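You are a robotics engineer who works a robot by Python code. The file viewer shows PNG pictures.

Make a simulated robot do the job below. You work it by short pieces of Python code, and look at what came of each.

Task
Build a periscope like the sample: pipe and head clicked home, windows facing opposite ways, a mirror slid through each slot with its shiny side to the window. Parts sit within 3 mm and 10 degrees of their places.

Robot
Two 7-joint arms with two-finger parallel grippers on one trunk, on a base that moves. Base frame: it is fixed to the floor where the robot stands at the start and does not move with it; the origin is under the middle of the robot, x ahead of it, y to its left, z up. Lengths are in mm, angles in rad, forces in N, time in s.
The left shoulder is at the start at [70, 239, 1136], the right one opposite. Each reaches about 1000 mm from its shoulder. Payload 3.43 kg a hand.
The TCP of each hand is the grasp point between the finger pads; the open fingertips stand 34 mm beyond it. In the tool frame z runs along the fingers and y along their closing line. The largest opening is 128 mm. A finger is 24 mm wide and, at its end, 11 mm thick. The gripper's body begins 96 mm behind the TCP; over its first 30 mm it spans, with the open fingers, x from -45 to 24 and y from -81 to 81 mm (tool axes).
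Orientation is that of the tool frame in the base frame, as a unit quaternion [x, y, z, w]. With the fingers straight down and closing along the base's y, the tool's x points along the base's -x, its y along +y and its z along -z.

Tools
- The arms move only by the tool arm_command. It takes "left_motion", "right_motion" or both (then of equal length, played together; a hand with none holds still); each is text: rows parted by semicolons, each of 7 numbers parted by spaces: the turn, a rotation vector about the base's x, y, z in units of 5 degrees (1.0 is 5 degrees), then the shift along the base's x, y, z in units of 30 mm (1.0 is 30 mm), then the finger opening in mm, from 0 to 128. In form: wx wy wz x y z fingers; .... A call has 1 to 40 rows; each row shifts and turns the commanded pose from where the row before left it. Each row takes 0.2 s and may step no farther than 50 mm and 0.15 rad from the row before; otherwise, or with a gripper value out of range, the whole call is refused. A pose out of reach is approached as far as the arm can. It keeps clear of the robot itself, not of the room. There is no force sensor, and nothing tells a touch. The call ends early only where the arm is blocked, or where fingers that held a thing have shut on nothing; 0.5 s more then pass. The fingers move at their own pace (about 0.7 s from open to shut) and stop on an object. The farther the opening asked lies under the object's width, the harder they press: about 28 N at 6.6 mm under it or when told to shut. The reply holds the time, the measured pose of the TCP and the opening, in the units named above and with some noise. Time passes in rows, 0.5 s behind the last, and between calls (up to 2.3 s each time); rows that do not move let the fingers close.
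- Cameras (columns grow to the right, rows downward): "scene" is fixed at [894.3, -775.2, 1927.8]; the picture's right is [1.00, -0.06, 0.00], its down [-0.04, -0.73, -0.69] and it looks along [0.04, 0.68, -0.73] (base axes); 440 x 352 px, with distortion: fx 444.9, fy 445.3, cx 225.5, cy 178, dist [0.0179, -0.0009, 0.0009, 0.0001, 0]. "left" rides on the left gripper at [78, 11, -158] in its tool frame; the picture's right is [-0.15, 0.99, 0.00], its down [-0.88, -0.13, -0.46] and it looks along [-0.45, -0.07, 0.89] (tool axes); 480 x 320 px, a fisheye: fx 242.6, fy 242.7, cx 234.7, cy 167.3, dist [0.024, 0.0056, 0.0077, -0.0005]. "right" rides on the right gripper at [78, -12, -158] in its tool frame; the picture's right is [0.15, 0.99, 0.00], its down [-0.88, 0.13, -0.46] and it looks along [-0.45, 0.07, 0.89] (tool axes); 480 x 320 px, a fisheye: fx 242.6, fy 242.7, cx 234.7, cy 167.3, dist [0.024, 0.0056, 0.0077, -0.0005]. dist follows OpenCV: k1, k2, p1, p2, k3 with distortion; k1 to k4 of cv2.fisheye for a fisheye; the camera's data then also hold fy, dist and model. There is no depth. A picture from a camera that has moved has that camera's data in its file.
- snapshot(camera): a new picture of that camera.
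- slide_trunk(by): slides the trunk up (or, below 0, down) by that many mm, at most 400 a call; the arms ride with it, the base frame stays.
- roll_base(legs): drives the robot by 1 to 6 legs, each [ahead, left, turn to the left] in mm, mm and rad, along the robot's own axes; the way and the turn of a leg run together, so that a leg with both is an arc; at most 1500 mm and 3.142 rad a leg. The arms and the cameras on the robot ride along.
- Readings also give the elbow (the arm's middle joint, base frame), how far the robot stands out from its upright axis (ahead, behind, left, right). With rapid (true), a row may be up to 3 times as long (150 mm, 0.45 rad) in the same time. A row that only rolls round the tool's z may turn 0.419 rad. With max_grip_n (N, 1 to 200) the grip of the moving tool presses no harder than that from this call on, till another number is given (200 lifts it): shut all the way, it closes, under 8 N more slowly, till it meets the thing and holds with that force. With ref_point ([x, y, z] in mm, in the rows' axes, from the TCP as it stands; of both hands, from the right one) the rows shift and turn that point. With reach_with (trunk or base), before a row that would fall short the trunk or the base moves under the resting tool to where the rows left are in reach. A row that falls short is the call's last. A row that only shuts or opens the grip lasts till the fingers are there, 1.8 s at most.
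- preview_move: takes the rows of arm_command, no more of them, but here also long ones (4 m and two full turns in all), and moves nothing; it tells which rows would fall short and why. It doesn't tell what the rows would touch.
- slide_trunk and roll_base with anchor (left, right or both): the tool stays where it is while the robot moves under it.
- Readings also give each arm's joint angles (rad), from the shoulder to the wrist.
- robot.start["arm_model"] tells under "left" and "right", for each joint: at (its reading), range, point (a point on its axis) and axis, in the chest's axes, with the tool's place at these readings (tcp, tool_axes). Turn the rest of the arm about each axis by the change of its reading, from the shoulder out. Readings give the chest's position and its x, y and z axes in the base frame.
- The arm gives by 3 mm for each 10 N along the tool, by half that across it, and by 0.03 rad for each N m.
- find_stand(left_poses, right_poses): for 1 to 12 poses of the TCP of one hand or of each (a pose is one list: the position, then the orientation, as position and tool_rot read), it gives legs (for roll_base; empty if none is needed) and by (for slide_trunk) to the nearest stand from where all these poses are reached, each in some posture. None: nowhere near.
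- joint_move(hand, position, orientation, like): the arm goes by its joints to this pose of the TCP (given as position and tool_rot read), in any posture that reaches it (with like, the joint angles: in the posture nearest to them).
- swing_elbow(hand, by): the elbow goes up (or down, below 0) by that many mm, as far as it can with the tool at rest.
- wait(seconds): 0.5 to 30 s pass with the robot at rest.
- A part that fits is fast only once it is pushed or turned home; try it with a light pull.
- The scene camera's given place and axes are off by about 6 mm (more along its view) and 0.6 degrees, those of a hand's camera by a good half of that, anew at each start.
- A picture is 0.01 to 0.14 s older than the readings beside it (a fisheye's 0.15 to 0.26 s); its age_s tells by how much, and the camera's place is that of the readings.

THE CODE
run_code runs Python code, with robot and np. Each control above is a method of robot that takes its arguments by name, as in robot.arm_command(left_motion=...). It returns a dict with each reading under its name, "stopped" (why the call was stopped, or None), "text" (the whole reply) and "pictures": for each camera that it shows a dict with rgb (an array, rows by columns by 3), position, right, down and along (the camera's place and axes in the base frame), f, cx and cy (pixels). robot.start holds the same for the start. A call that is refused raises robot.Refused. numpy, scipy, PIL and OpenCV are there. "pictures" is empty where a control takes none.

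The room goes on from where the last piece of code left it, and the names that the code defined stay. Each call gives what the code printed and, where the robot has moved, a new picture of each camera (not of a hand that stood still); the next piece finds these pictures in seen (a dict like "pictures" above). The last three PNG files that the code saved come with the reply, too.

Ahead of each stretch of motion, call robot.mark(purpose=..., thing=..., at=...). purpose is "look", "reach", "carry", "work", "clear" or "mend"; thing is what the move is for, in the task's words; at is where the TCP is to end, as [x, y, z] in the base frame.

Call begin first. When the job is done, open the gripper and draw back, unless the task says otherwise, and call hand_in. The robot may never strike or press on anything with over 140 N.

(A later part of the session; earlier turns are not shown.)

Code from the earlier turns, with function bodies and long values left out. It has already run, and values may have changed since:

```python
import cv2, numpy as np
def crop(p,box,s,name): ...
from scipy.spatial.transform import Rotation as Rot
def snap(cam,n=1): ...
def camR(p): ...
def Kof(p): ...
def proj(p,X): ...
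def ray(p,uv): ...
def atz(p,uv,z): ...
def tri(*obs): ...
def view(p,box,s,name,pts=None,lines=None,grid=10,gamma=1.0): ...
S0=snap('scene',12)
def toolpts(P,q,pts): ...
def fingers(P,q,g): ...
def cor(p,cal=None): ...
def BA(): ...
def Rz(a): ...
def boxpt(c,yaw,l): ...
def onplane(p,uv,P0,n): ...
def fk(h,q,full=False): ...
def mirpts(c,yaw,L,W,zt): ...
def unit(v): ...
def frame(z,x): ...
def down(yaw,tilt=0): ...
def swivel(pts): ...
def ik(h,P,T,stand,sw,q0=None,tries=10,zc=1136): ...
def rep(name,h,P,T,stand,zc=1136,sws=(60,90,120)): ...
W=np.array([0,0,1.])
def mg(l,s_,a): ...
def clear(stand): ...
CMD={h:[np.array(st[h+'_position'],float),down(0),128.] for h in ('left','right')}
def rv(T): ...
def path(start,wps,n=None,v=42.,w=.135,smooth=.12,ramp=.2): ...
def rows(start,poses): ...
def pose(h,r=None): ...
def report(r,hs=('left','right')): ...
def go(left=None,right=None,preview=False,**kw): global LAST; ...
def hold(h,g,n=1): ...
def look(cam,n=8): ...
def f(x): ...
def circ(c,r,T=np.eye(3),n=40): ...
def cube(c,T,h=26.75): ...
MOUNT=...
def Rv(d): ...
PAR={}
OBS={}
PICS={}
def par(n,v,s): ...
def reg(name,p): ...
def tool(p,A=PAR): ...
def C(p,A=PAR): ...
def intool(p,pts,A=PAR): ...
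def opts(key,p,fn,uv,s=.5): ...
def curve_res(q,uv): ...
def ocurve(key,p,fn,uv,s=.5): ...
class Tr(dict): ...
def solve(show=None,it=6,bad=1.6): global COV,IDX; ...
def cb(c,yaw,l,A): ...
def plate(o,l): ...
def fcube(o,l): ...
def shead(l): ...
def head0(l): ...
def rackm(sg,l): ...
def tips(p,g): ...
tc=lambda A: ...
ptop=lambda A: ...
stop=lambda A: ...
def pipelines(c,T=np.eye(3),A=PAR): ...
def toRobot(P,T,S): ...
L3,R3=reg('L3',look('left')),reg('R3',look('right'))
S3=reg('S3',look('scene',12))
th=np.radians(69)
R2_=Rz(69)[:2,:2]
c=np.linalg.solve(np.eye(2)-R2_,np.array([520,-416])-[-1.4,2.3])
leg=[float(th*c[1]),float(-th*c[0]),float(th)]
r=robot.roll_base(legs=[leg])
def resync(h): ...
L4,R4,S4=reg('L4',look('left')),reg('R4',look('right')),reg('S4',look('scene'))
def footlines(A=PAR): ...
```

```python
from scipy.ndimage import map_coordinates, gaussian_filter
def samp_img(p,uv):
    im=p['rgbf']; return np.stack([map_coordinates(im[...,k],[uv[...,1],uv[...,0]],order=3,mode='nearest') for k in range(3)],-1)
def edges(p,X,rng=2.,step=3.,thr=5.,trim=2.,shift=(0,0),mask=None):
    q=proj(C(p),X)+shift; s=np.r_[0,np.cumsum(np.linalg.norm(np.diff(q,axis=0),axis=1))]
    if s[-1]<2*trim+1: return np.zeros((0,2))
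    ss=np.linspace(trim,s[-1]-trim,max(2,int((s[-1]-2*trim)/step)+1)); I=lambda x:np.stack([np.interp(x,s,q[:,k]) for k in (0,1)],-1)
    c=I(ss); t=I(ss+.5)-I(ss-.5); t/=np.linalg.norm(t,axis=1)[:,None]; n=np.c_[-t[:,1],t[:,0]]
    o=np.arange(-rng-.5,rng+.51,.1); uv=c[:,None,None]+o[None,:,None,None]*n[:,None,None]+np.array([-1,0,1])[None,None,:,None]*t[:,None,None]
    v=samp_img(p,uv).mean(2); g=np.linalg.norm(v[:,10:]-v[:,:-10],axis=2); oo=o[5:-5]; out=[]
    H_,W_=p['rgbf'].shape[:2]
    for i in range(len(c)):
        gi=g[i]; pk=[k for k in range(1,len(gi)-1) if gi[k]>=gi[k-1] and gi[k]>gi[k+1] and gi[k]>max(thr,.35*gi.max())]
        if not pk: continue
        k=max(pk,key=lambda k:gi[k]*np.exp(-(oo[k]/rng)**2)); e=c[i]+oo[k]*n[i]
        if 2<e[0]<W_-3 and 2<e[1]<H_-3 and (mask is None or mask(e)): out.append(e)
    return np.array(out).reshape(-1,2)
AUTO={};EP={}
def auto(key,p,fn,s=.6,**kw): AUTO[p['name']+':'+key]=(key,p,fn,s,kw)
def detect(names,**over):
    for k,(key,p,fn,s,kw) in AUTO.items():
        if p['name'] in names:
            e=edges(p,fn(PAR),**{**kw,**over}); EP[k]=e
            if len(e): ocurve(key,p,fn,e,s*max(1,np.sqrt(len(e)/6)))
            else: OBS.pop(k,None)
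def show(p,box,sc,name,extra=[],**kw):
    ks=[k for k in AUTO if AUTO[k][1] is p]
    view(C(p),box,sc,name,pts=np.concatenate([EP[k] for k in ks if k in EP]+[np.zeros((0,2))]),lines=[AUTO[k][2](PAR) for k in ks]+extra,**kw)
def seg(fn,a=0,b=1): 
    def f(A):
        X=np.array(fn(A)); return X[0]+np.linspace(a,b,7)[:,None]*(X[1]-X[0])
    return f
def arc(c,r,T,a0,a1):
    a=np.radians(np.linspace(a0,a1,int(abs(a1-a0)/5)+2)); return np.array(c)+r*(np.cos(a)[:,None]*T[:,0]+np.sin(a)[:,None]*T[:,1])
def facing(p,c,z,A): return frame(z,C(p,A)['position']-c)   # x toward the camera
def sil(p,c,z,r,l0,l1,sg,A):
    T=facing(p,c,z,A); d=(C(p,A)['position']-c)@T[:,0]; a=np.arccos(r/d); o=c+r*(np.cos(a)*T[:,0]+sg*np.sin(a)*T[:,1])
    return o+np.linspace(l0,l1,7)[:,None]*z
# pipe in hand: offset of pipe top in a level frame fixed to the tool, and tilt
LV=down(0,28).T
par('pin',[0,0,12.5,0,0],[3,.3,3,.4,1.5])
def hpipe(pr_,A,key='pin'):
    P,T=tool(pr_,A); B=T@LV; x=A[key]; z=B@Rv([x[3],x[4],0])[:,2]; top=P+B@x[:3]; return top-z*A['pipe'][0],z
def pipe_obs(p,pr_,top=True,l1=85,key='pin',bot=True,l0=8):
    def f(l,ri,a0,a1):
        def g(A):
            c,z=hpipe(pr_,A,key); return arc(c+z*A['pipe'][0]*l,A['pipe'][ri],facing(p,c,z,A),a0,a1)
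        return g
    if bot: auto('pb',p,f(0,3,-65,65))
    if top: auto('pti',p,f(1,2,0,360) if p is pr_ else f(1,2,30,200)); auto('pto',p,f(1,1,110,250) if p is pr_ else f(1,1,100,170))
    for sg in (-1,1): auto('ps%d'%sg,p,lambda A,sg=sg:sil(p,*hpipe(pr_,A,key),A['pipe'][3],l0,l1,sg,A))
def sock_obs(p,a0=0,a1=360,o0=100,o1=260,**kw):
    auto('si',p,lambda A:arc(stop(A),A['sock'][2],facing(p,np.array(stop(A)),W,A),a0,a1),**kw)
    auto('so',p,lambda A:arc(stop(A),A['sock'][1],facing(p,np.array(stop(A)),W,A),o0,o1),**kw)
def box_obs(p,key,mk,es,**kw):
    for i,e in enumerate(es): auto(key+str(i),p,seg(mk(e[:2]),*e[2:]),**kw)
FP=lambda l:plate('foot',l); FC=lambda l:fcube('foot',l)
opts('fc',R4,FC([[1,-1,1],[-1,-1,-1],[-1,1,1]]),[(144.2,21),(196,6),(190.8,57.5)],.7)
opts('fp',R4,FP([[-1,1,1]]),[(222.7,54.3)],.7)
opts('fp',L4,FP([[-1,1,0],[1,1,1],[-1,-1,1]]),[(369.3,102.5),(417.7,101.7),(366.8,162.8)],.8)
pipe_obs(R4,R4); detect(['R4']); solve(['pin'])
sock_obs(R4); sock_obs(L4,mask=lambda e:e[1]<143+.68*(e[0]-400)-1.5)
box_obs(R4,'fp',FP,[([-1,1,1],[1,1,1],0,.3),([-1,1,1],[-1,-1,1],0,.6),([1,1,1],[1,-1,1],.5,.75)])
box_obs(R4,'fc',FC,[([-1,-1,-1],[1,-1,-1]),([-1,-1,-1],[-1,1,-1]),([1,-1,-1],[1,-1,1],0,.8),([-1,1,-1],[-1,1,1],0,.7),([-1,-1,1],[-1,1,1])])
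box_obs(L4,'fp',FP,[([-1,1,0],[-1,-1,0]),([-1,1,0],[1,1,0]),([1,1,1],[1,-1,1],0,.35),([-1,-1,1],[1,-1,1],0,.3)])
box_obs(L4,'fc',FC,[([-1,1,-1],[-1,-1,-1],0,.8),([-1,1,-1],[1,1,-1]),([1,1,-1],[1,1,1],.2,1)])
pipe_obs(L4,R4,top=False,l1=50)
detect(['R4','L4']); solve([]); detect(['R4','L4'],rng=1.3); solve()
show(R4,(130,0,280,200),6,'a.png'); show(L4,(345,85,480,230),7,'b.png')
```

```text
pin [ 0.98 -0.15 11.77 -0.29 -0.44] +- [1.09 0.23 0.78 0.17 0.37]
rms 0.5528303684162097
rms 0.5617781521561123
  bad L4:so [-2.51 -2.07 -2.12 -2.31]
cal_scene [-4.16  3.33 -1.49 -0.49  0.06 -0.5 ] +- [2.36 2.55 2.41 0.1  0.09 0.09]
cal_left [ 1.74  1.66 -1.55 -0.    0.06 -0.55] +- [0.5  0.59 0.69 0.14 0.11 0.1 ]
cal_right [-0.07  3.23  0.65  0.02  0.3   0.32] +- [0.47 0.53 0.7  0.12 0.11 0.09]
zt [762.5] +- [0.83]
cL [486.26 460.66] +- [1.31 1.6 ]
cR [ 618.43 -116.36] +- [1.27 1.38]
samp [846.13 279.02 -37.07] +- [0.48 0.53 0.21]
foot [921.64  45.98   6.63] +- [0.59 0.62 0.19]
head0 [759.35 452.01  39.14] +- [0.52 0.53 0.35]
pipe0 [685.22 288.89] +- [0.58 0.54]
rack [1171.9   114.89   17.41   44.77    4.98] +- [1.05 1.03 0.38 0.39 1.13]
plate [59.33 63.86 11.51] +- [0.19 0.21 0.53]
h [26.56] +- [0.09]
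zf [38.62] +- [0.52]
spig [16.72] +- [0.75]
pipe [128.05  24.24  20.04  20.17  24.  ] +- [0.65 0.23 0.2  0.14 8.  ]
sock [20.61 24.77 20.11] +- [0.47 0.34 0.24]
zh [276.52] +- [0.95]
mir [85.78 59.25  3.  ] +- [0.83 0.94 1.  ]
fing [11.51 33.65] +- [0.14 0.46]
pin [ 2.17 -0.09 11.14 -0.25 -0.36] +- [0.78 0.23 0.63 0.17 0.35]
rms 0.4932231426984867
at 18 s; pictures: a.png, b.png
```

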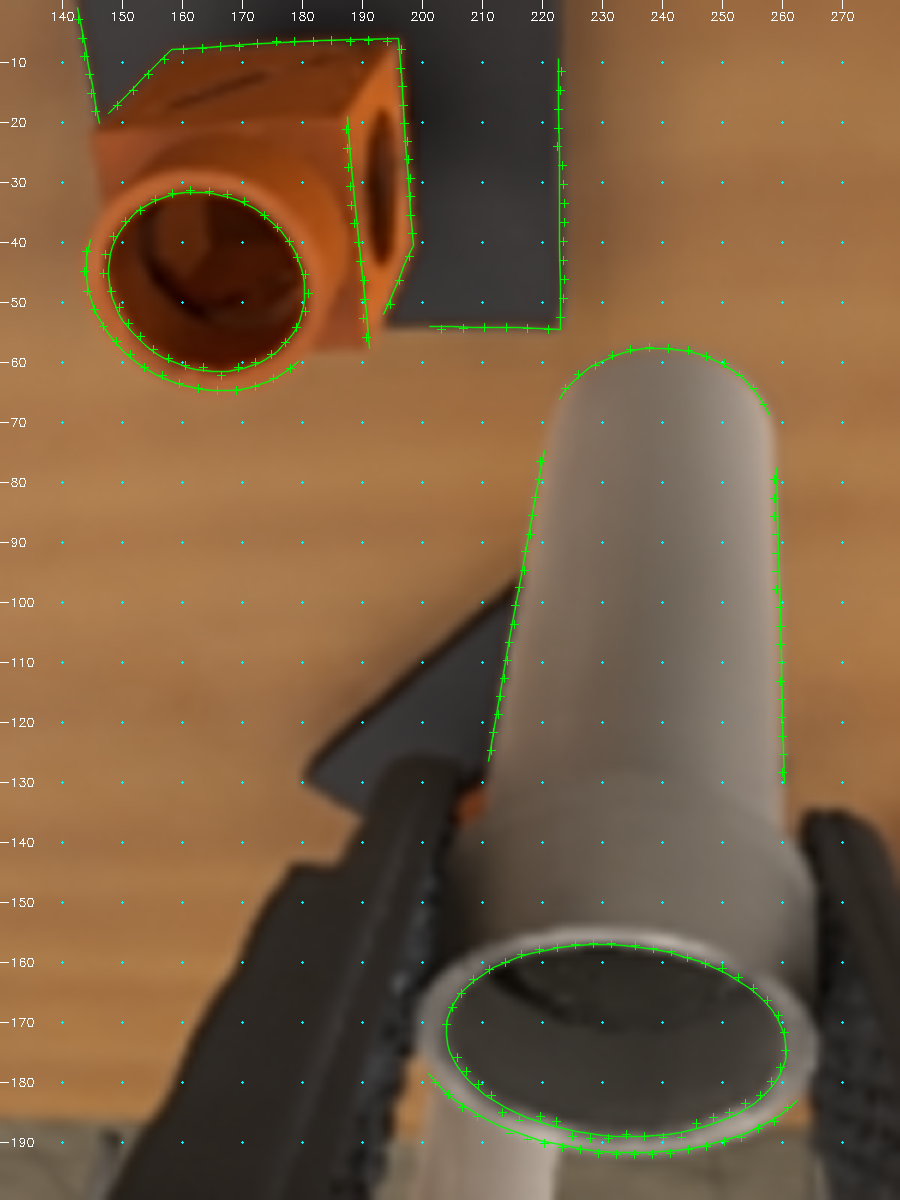

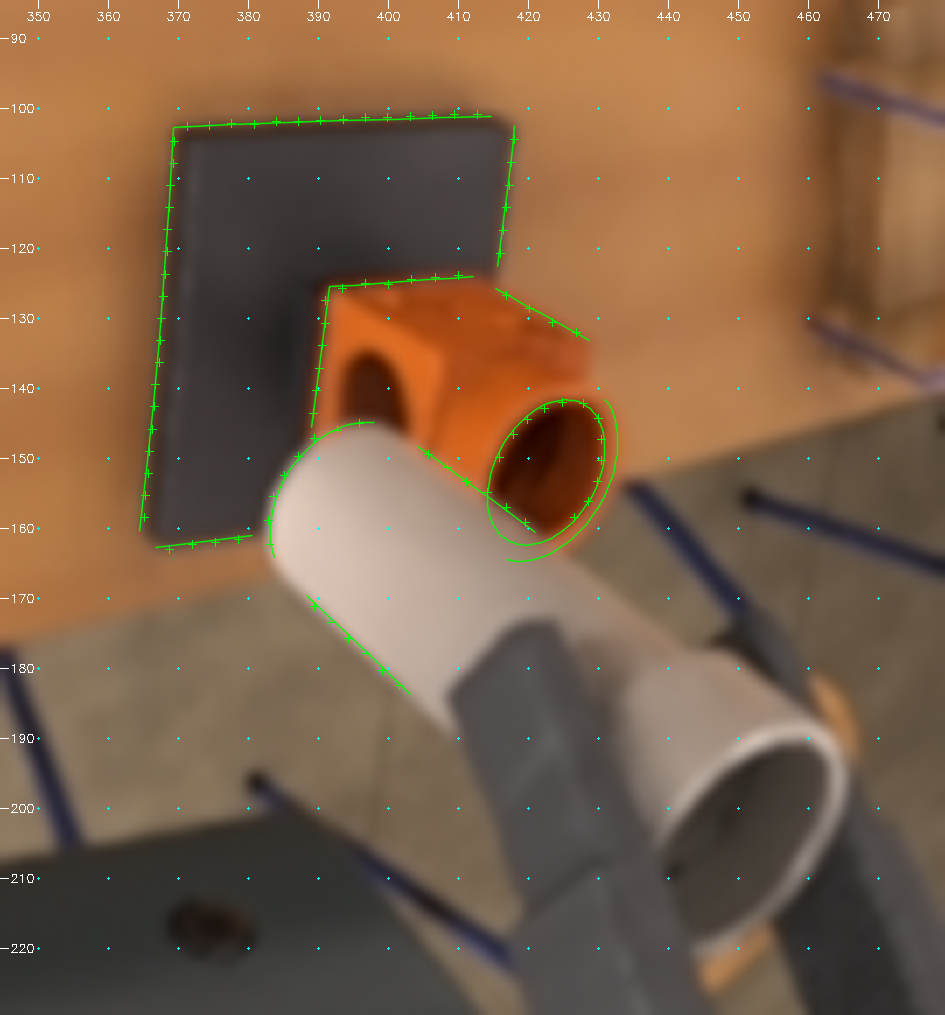

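```python
def align(a,b):
    a,b=unit(a),unit(b); ax=np.cross(a,b); s=np.linalg.norm(ax)
    return np.eye(3) if s<1e-9 else Rot.from_rotvec(ax/s*np.arctan2(s,a@b)).as_matrix()
CMD['right'][0],CMD['right'][1]=tool(R4)
c,z=hpipe(R4,PAR); P,T=tool(R4); dR=align(z,W); tgt=np.array(stop(PAR))+[0,0,6]
Pn=tgt-dR@(c-P); Tn=dR@T; print(c,z,Pn)
robot.mark(purpose='carry',thing='pipe',at=Pn.tolist())
r=go(right=path(CMD['right'],[(Pn+[-8,0,20],Tn,0),(Pn,Tn,0)],n=7,smooth=.2))
L5,R5,S5=reg('L5',look('left')),reg('R5',look('right')),reg('S5',look('scene'))
c,z=hpipe(R5,PAR); PLn=pipelines(c,frame(z,[1,0,0]))[:1]
view(C(R5),(180,0,300,100),9,'a.png',lines=footlines()[6:]+PLn,gamma=.8)
view(C(L5),(360,95,480,200),8,'b.png',lines=footlines()[6:]+PLn,gamma=.8)
view(C(S5),(190,170,250,260),10,'c.png',lines=footlines()[6:]+PLn,gamma=.8)
```

```text
[829.75  50.95 908.14] [-0.  0.  1.] [921.51  43.74 997.79]
t 20.9 stopped None
right [ 917.5   43.8 1000.5] err [-4.01  0.06  2.71] rot err deg [-0.06 -0.35 -0.16] gap 47.1 q [1.731, 0.873, -1.546, 2.192, -1.798, 1.349, -2.171] elb [1167.6, -293.4, 1183.4]
at 21 s; pictures: scene, right, a.png, b.png, c.png
```

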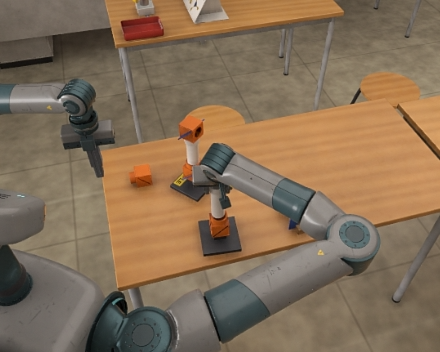

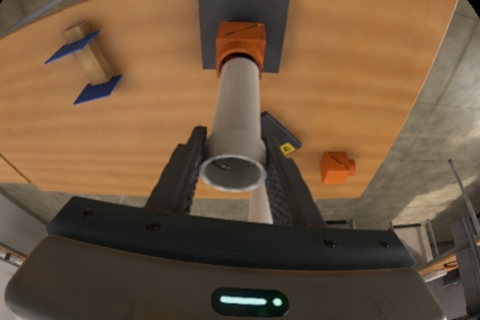

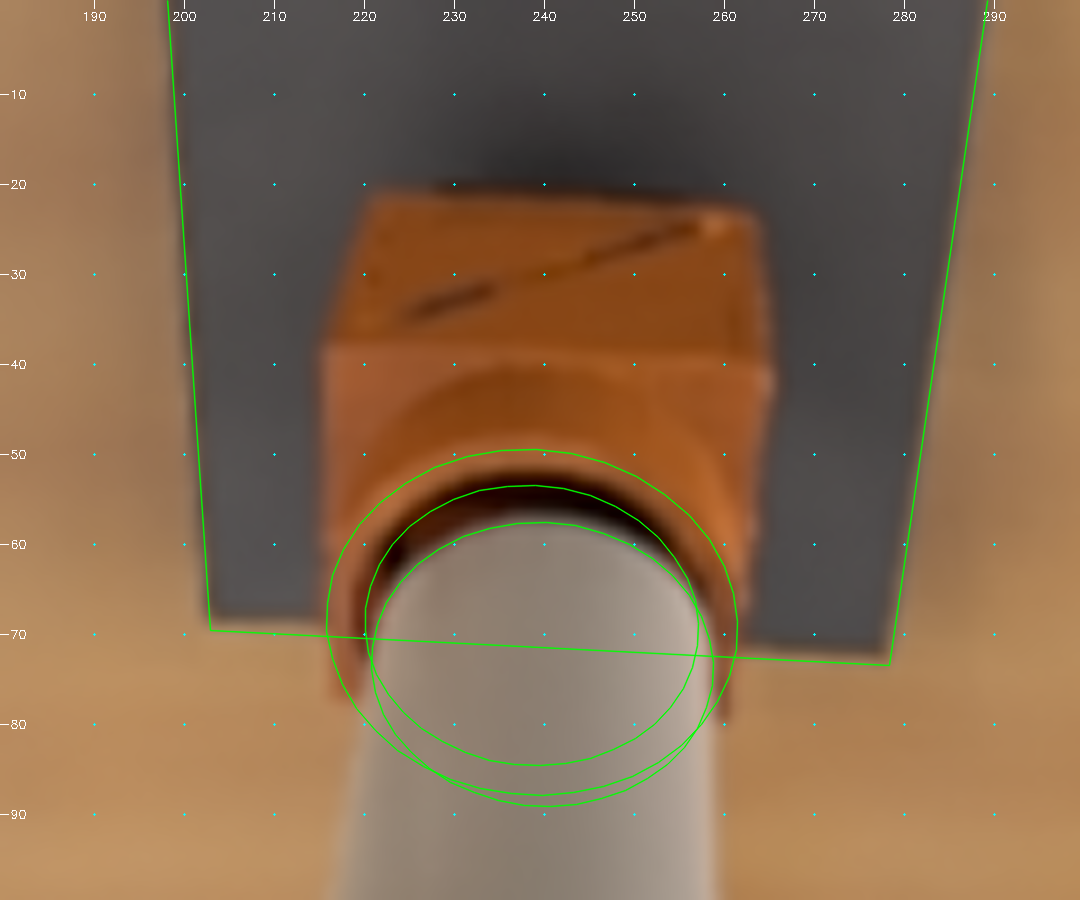

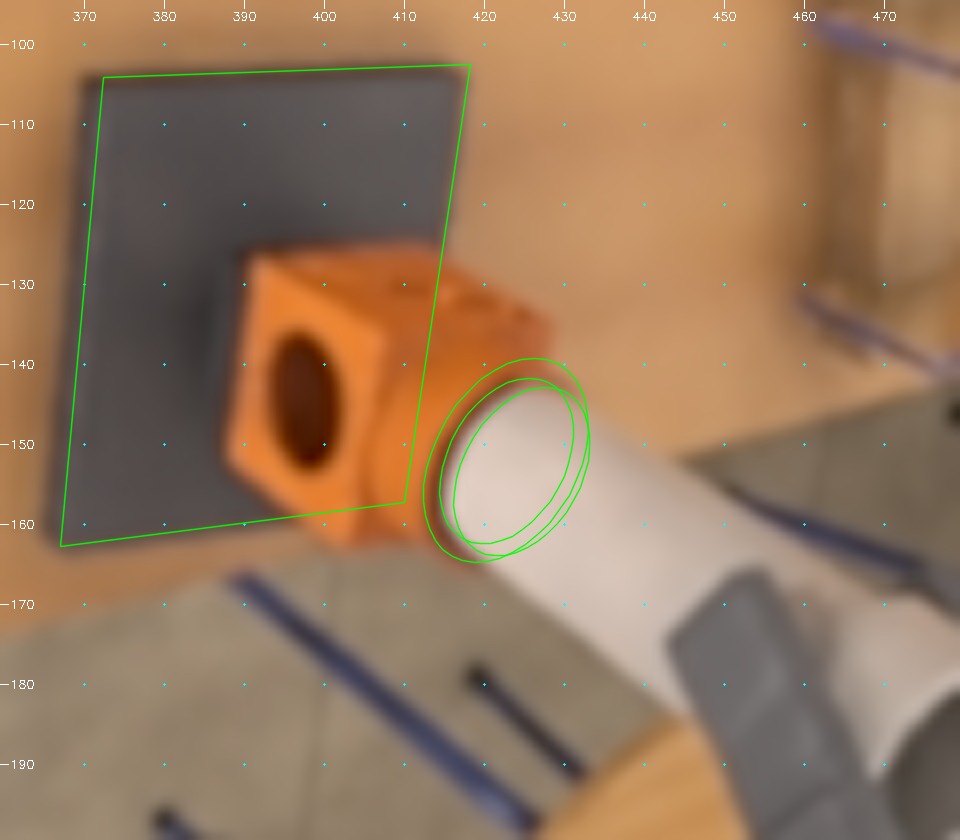

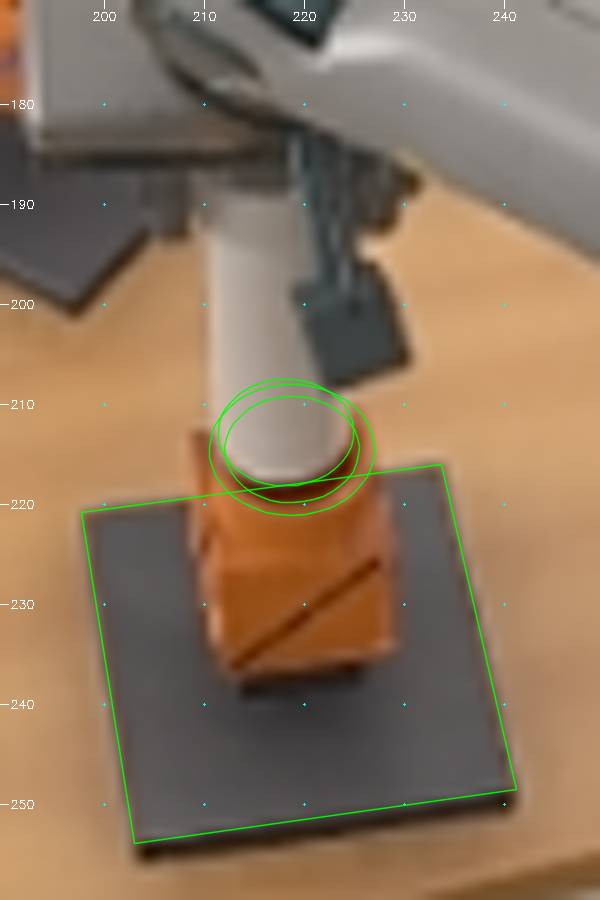

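```python
def reg(name,p):
    p['name']=name; PICS[name]=p
    if p['cam']!='scene':
        m,Rm=MOUNT[p['cam']]; Tc=camR(p)@Rm.T; Pc=p['position']-Tc@m
        p['P']=(Pc+p['tool'][0])/2; p['T']=Rot.from_matrix([Tc,p['tool'][1]]).mean().as_matrix()
        par('n_'+name,np.zeros(6),[.8]*3+[.09]*3)
    return p
for n,p in list(PICS.items()):
    if p['cam']!='scene':
        old=tool(p); reg(n,p); PAR['n_'+n]=np.r_[old[0]-p['P'],np.degrees(rv(old[1]@p['T'].T))]
        print(n,'cam-read',2*(p['P']-p['tool'][0]),2*np.degrees(rv(p['T']@p['tool'][1].T)),'nuis',PAR['n_'+n])
PAR['n_R5'][:]=0
pipe_obs(R5,R5); pipe_obs(L5,R5,top=False,l1=60)
auto('si',R5,lambda A:arc(stop(A),A['sock'][2],facing(R5,np.array(stop(A)),W,A),-70,70),rng=1.5)
box_obs(R5,'fp',FP,[([-1,1,1],[1,1,1],0,.2),([-1,1,1],[1,1,1],.85,1),([-1,1,1],[-1,-1,1],0,.8),([1,1,1],[1,-1,1],0,.8)])
box_obs(R5,'fc',FC,[([-1,-1,-1],[1,-1,-1]),([1,-1,-1],[1,-1,1]),([-1,-1,-1],[-1,-1,1]),([-1,-1,1],[-1,1,1],0,.6),([1,-1,1],[1,1,1],0,.6),([1,-1,1],[-1,-1,1],0,.3),([1,-1,1],[-1,-1,1],.7,1)])
box_obs(L5,'fp',FP,[([-1,1,0],[-1,-1,0]),([-1,1,0],[1,1,0]),([1,1,1],[1,-1,1],0,.35),([-1,-1,1],[1,-1,1],0,.6)])
box_obs(L5,'fc',FC,[([-1,1,-1],[-1,-1,-1]),([-1,1,-1],[1,1,-1]),([1,1,-1],[1,1,1],.2,1),([-1,-1,-1],[-1,-1,1])])
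box_obs(S5,'fp',FP,[([-1,1,1],[-1,-1,1]),([1,1,1],[1,-1,1]),([-1,-1,0],[1,-1,0])],s=.4,rng=1.)
auto('ps',S5,lambda A:sil(S5,*hpipe(R5,A),A['pipe'][3],25,85,-1,A),s=.4)
auto('pb',S5,lambda A:arc(hpipe(R5,A)[0],A['pipe'][3],facing(S5,*hpipe(R5,A),A),-90,90),s=.4,step=2,rng=1.2)
detect(['R5','L5','S5']); solve([]); detect(['R5','L5','S5'],rng=1.2); solve(['foot','pin','pipe','sock','zt','zf','h','n_R5','cal_right'])
c,z=hpipe(R5,PAR); print('pipe bottom - mouth',c-stop(PAR),'tilt',np.degrees(z[:2]), 'tool',tool(R5)[0])
show(R5,(180,0,300,140),7,'a.png'); show(L5,(360,95,480,200),8,'b.png')
```

```text
L0 cam-read [0.66 0.12 0.68] [ 0.08 -0.09  0.09] nuis [ 0.17 -0.39  0.36 -0.01 -0.06 -0.02]
R0 cam-read [ 0.07  2.11 -0.29] [ 0.12  0.05 -0.  ] nuis [ 0.45  0.08  0.48  0.1  -0.04 -0.  ]
L1 cam-read [ 1.31 -0.59  3.22] [ 0.06  0.07 -0.03] nuis [ 0.47  0.58 -0.25  0.04 -0.08  0.06]
R1 cam-read [-0.66  0.96 -0.39] [ 0.02 -0.    0.03] nuis [-0.09 -0.26 -0.6   0.01 -0.04  0.09]
L2 cam-read [-0.53  0.65  1.29] [-0.05 -0.05 -0.13] nuis [ 0.22  0.52 -0.45  0.02 -0.04 -0.02]
R2 cam-read [1.14 0.15 1.73] [ 0.05 -0.05 -0.14] nuis [ 0.21 -0.12 -0.42  0.02 -0.04  0.04]
L3 cam-read [-0.09  0.62  2.69] [0.05 0.01 0.05] nuis [ 0.  0.  0.  0.  0. -0.]
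R3 cam-read [-0.43  0.3   0.97] [-0.06  0.03  0.04] nuis [ 0.  0.  0. -0.  0.  0.]
L4 cam-read [-1.04 -1.36  2.72] [-0.02  0.08 -0.01] nuis [ 0.37  0.27 -0.12  0.01  0.04  0.02]
R4 cam-read [-0.3   1.   -0.47] [ 0.07 -0.01 -0.02] nuis [-0.62 -0.59 -1.   -0.07 -0.01 -0.03]
L5 cam-read [ 0.02 -0.37  1.52] [-0.03  0.05 -0.03] nuis [ 0.26 -0.33  0.27  0.    0.    0.  ]
R5 cam-read [ 1.38  2.07 -1.3 ] [0.1  0.09 0.08] nuis [ 1.11 -0.37 -0.69  0.    0.07  0.03]
rms 0.46216668229446706
cal_right [-0.23  3.27  0.9   0.04  0.32  0.37] +- [0.43 0.49 0.69 0.11 0.11 0.09]
zt [762.64] +- [0.83]
foot [921.    45.19   6.43] +- [0.54 0.59 0.16]
h [26.67] +- [0.08]
zf [38.85] +- [0.44]
pipe [128.43  24.42  19.99  20.08  24.  ] +- [0.58 0.22 0.18 0.1  8.  ]
sock [20.21 24.77 20.27] +- [0.42 0.34 0.2 ]
pin [ 2.33 -0.05 10.89 -0.27 -0.28] +- [0.68 0.21 0.59 0.14 0.29]
n_R5 [ 0.02  0.82 -0.86 -0.02  0.01  0.04] +- [0.52 0.53 0.55 0.08 0.08 0.09]
rms 0.44356197554827537
pipe bottom - mouth [-2.07  2.64  6.4 ] tilt [-0.31  0.1 ] tool [918.2   45.65 998.99]
at 21 s; pictures: a.png, b.png
```

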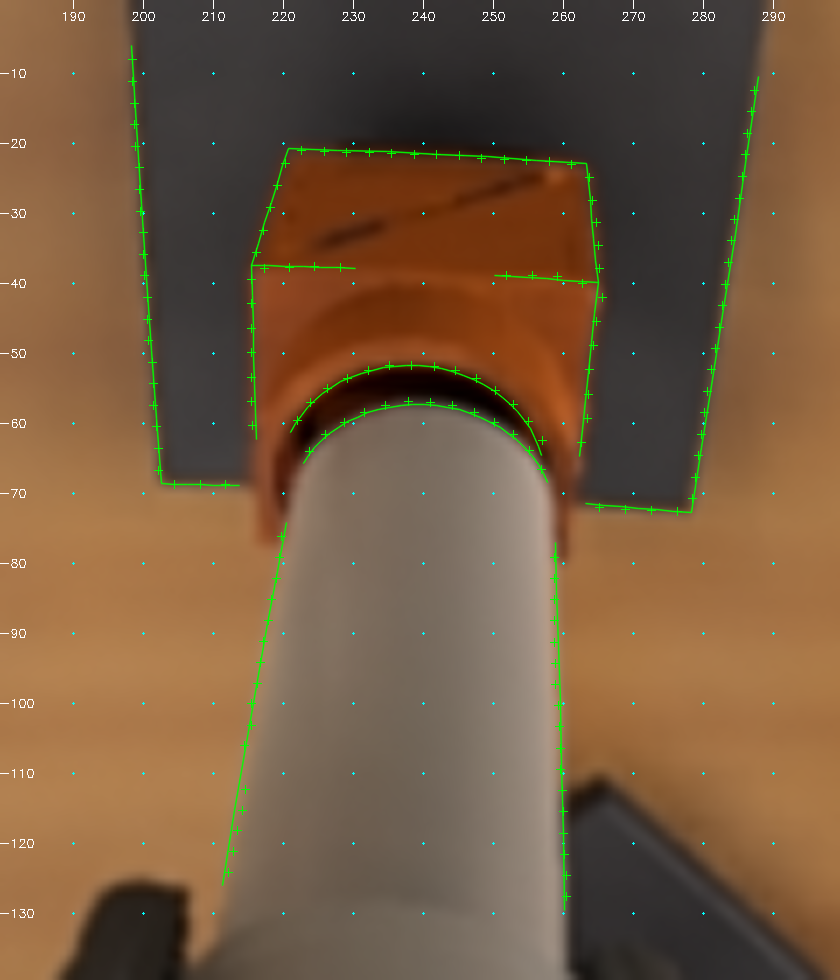

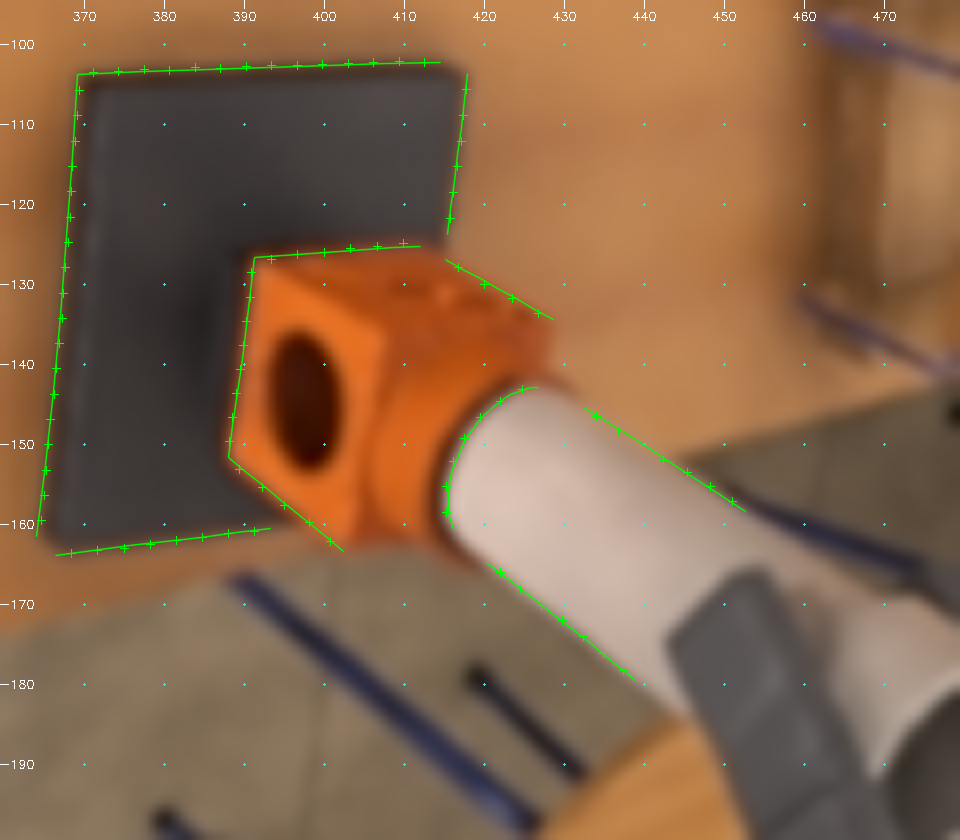

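```python
def rel(h,p,point,target,dR=np.eye(3)):
    """commanded pose that moves a tool-fixed point (as seen in picture p) to target, turning by dR"""
    P,T=tool(p); Pn=np.array(target)-dR@(np.array(point)-P)
    return p['cmd'][0]+Pn-P,dR@p['cmd'][1]
Pn,Tn=rel('right',R5,c,np.array(stop(PAR))+[0,0,1.5],align(z,W))
robot.mark(purpose='carry',thing='pipe',at=Pn.tolist())
r=go(right=path(CMD['right'],[(Pn,Tn,0)],n=3))
def pipe_round(k,key='pin',l0=8,bot=True):
    Lp,Rp,Sp=reg('L%s'%k,look('left')),reg('R%s'%k,look('right')),reg('S%s'%k,look('scene'))
    pipe_obs(Rp,Rp,key=key,bot=bot,l0=l0); pipe_obs(Lp,Rp,top=False,l1=60,key=key,bot=bot,l0=l0)
    box_obs(Rp,'fp',FP,[([-1,1,1],[1,1,1],0,.2),([-1,1,1],[1,1,1],.85,1),([-1,1,1],[-1,-1,1],0,.8),([1,1,1],[1,-1,1],0,.8)])
    box_obs(Rp,'fc',FC,[([-1,-1,-1],[1,-1,-1]),([1,-1,-1],[1,-1,1]),([-1,-1,-1],[-1,-1,1]),([-1,-1,1],[-1,1,1],0,.6),([1,-1,1],[1,1,1],0,.6),([1,-1,1],[-1,-1,1],0,.3),([1,-1,1],[-1,-1,1],.7,1)])
    box_obs(Lp,'fp',FP,[([-1,1,0],[-1,-1,0]),([-1,1,0],[1,1,0]),([1,1,1],[1,-1,1],0,.35),([-1,-1,1],[1,-1,1],0,.6)])
    box_obs(Lp,'fc',FC,[([-1,1,-1],[-1,-1,-1]),([-1,1,-1],[1,1,-1]),([1,1,-1],[1,1,1],.2,1),([-1,-1,-1],[-1,-1,1])])
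    auto('ps',Sp,lambda A:sil(Sp,*hpipe(Rp,A,key),A['pipe'][3],l0+17,85,-1,A),s=.4)
    ns=[p['name'] for p in (Lp,Rp,Sp)]
    detect(ns,rng=2.5); solve([],it=3); detect(ns,rng=1.2); solve(['foot',key,'n_R%s'%k],it=3)
    c,z=hpipe(Rp,PAR,key); print('pipe bottom - mouth',c-stop(PAR),'tilt',np.degrees(z[:2]), 'tool',tool(Rp)[0],'tool-cmd',tool(Rp)[0]-Rp['cmd'][0])
    show(Rp,(180,0,300,200),5,'a.png'); show(Lp,(360,95,480,200),8,'b.png')
    return Lp,Rp,Sp
L6,R6,S6=pipe_round(6)
view(R6,(205,35,275,90),14,'c.png',gamma=.7)
```

```text
t 21.9 stopped None
right [920.8  41.  994.5] err [-3.41  0.11  1.61] rot err deg [-0.26 -0.08 -0.1 ] gap 47.1 q [1.721, 0.888, -1.545, 2.197, -1.801, 1.337, -2.176] elb [1169.4, -297.8, 1179.4]
rms 0.507758088781985
  bad R6:fc5 [6.65]
  bad R6:fc6 [ 7.13 -0.38 -0.55]
foot [921.1   44.55   6.32] +- [0.47 0.54 0.14]
pin [ 2.34 -0.05 10.81 -0.26 -0.31] +- [0.63 0.2  0.57 0.12 0.26]
n_R6 [-0.28  1.66  0.35  0.03  0.05  0.03] +- [0.46 0.48 0.53 0.08 0.08 0.09]
rms 0.41606219053211424
pipe bottom - mouth [-1.55  1.12  2.25] tilt [0.3  0.09] tool [920.07  43.47 994.88] tool-cmd [-4.13  2.58  1.99]
at 22 s; pictures: scene, right, a.png, b.png, c.png
```

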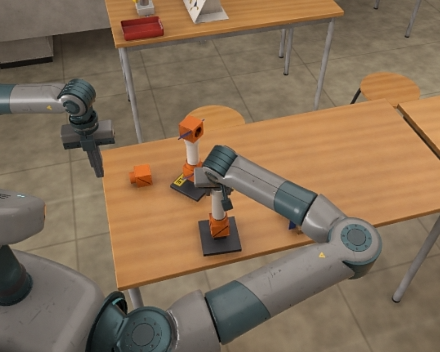

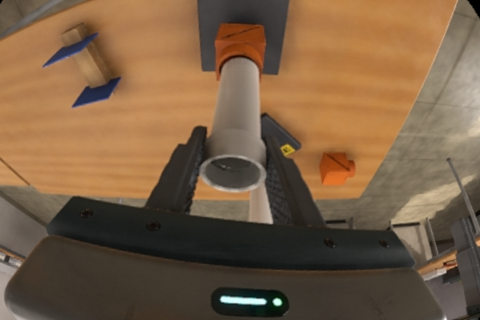

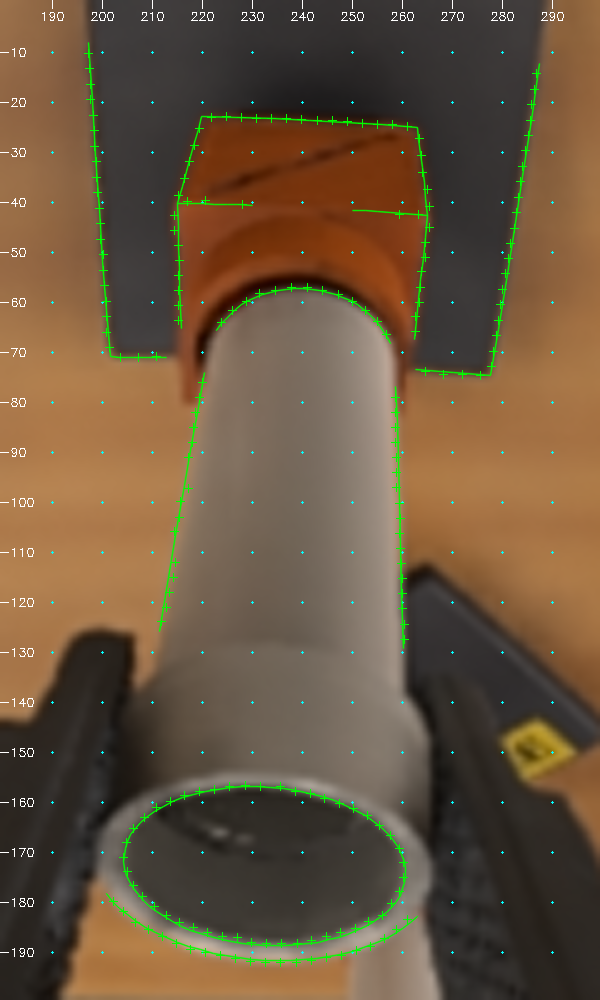

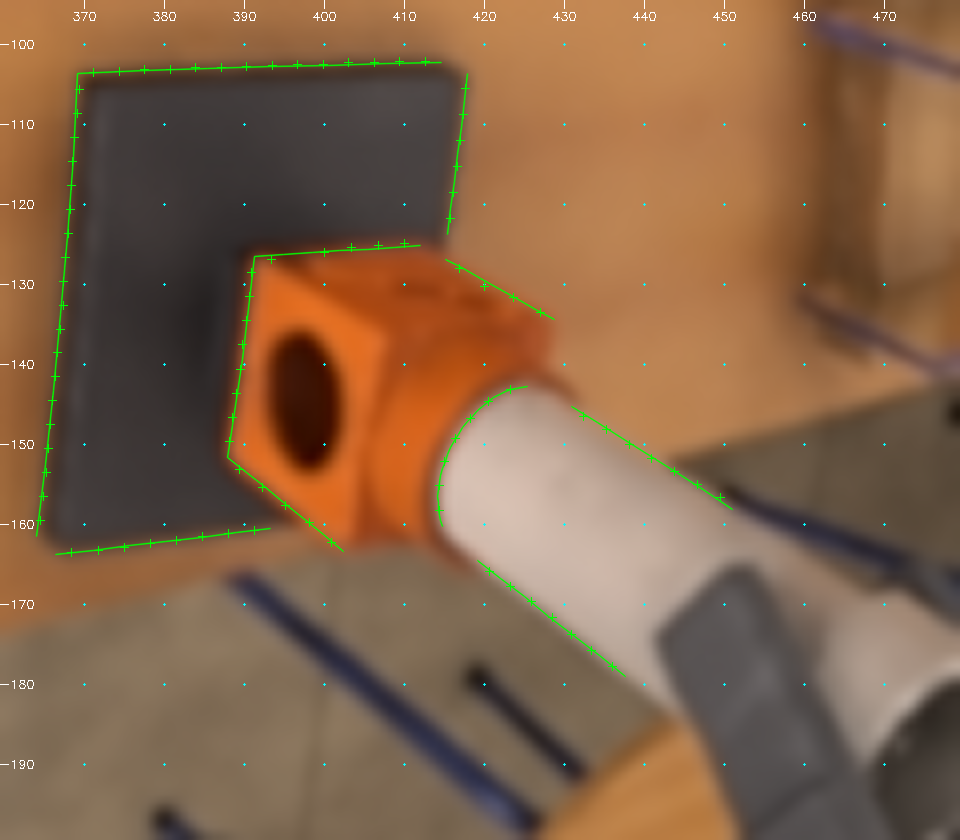

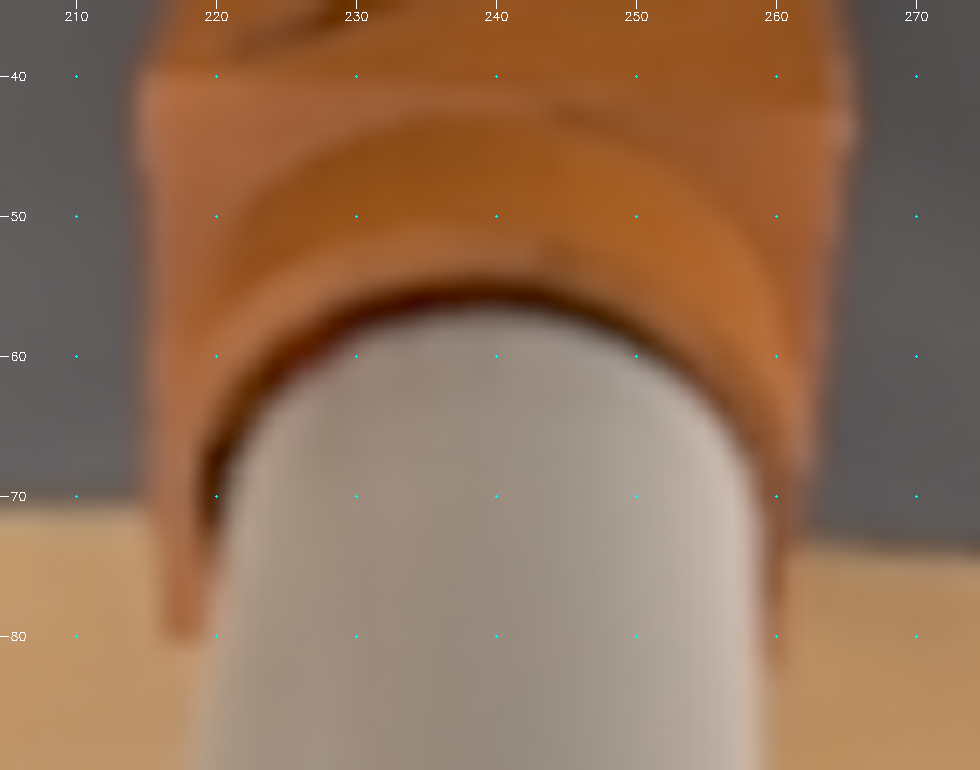

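```python
P,T=CMD['right'][:2]; d=np.array([1.55,-1.1,0])
robot.mark(purpose='work',thing='pipe',at=(P+d+[0,0,-9]).tolist())
r=go(right=[(P+d*f+[0,0,dz],T,0) for f,dz in [(.8,-.3),(1,-1),(1,-3),(1,-6),(1,-9)]])
par('pin7',PAR['pin'],[.5,.15,.7,.2,.7])
L7,R7,S7=pipe_round(7,'pin7',l0=16,bot=False)
view(R7,(205,35,275,90),14,'c.png',gamma=.7)
```

```text
t 23.3 stopped None
right [922.7  39.9 986. ] err [-3.06  0.11  2.11] rot err deg [-0.26 -0.08 -0.1 ] gap 47.1 q [1.709, 0.895, -1.564, 2.204, -1.822, 1.318, -2.175] elb [1171.6, -302.6, 1179.2]
rms 0.40202421298900914
foot [921.17  44.26   6.31] +- [0.42 0.49 0.13]
pin7 [ 2.42 -0.02 10.72 -0.18 -0.53] +- [0.4  0.13 0.4  0.14 0.33]
n_R7 [-0.25  0.66  0.04  0.02  0.03  0.  ] +- [0.42 0.46 0.59 0.08 0.08 0.09]
rms 0.39790949634948175
pipe bottom - mouth [ 0.34  0.13 -6.86] tilt [ 0.38 -0.12] tool [922.26  41.62 985.97] tool-cmd [-3.5   1.83  2.09]
at 23 s; pictures: scene, right, a.png, b.png, c.png
```

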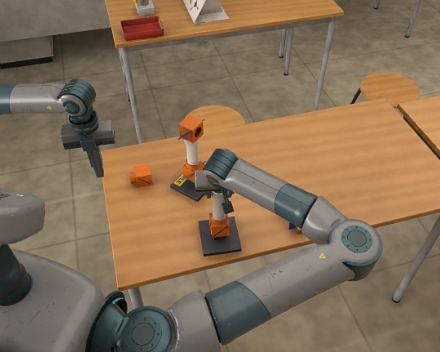

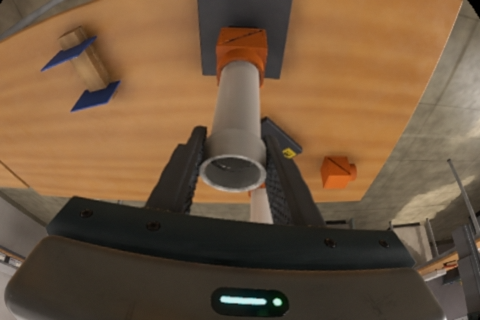

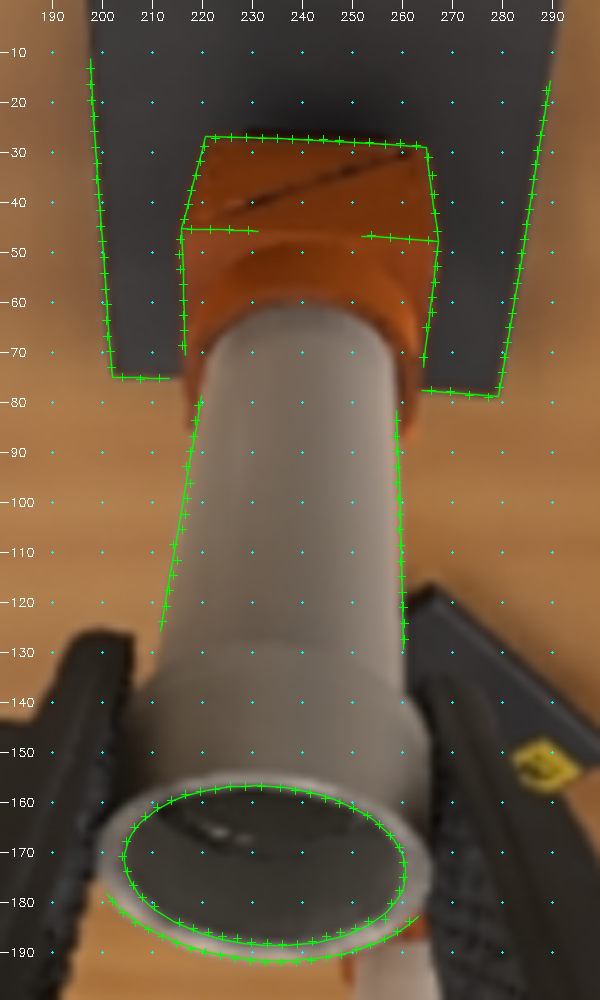

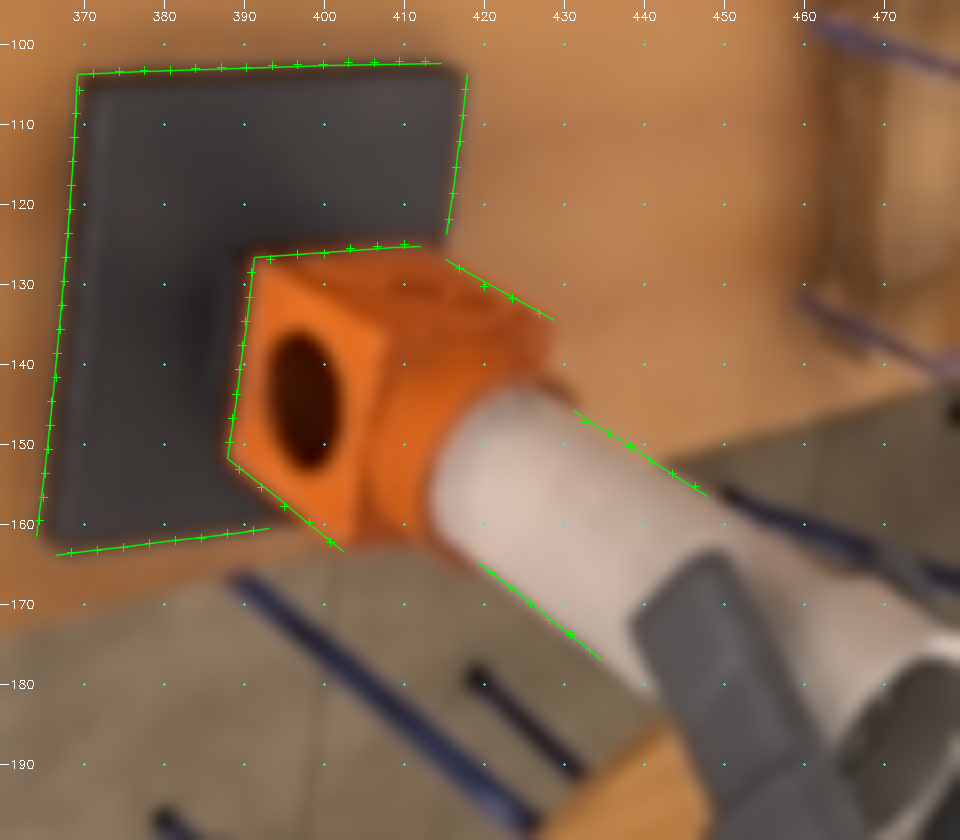

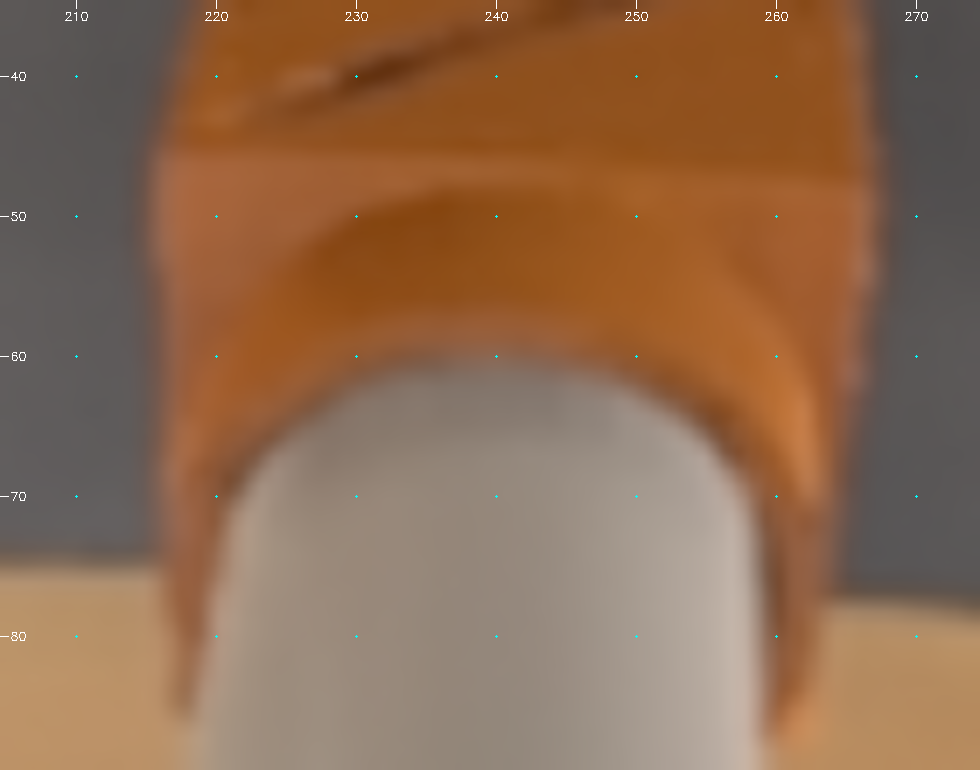

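```python
P,T=CMD['right'][:2]; P7=P.copy()
robot.mark(purpose='work',thing='pipe',at=[921.5,42,974])
r=go(right=[(P+d,T,0) for d in [(-.3,0,-4),(-.6,.1,-8),(-.8,.3,-12),(-.8,.8,-15),(-.8,1.3,-18),(-.8,1.6,-20),(-.8,1.6,-20)]])
par('pin8',PAR['pin7'],[1.5,.15,4,.4,1])
L8,R8,S8=pipe_round(8,'pin8',l0=26,bot=False)
```

```text
t 24.7 stopped None
right [921.8  40.5 974.5] err [-3.16 -0.89 10.61] rot err deg [-0.01 -0.18 -0.04] gap 47.1 q [1.684, 0.892, -1.571, 2.206, -1.857, 1.309, -2.166] elb [1172.7, -300.2, 1172.4]
rms 0.4014516862138353
foot [921.1   44.17   6.29] +- [0.38 0.47 0.12]
pin8 [ 2.42 -0.02 10.71 -0.15 -0.73] +- [0.66 0.13 0.54 0.17 0.4 ]
n_R8 [ 0.2  -0.12 -0.28 -0.03 -0.    0.02] +- [0.39 0.45 0.57 0.08 0.08 0.09]
rms 0.38703109890474613
pipe bottom - mouth [ -0.12   0.5  -19.4 ] tilt [ 0.25 -0.46] tool [921.46  41.16 973.54] tool-cmd [-3.49 -0.23  9.65]
at 25 s; pictures: scene, right, a.png, b.png
```

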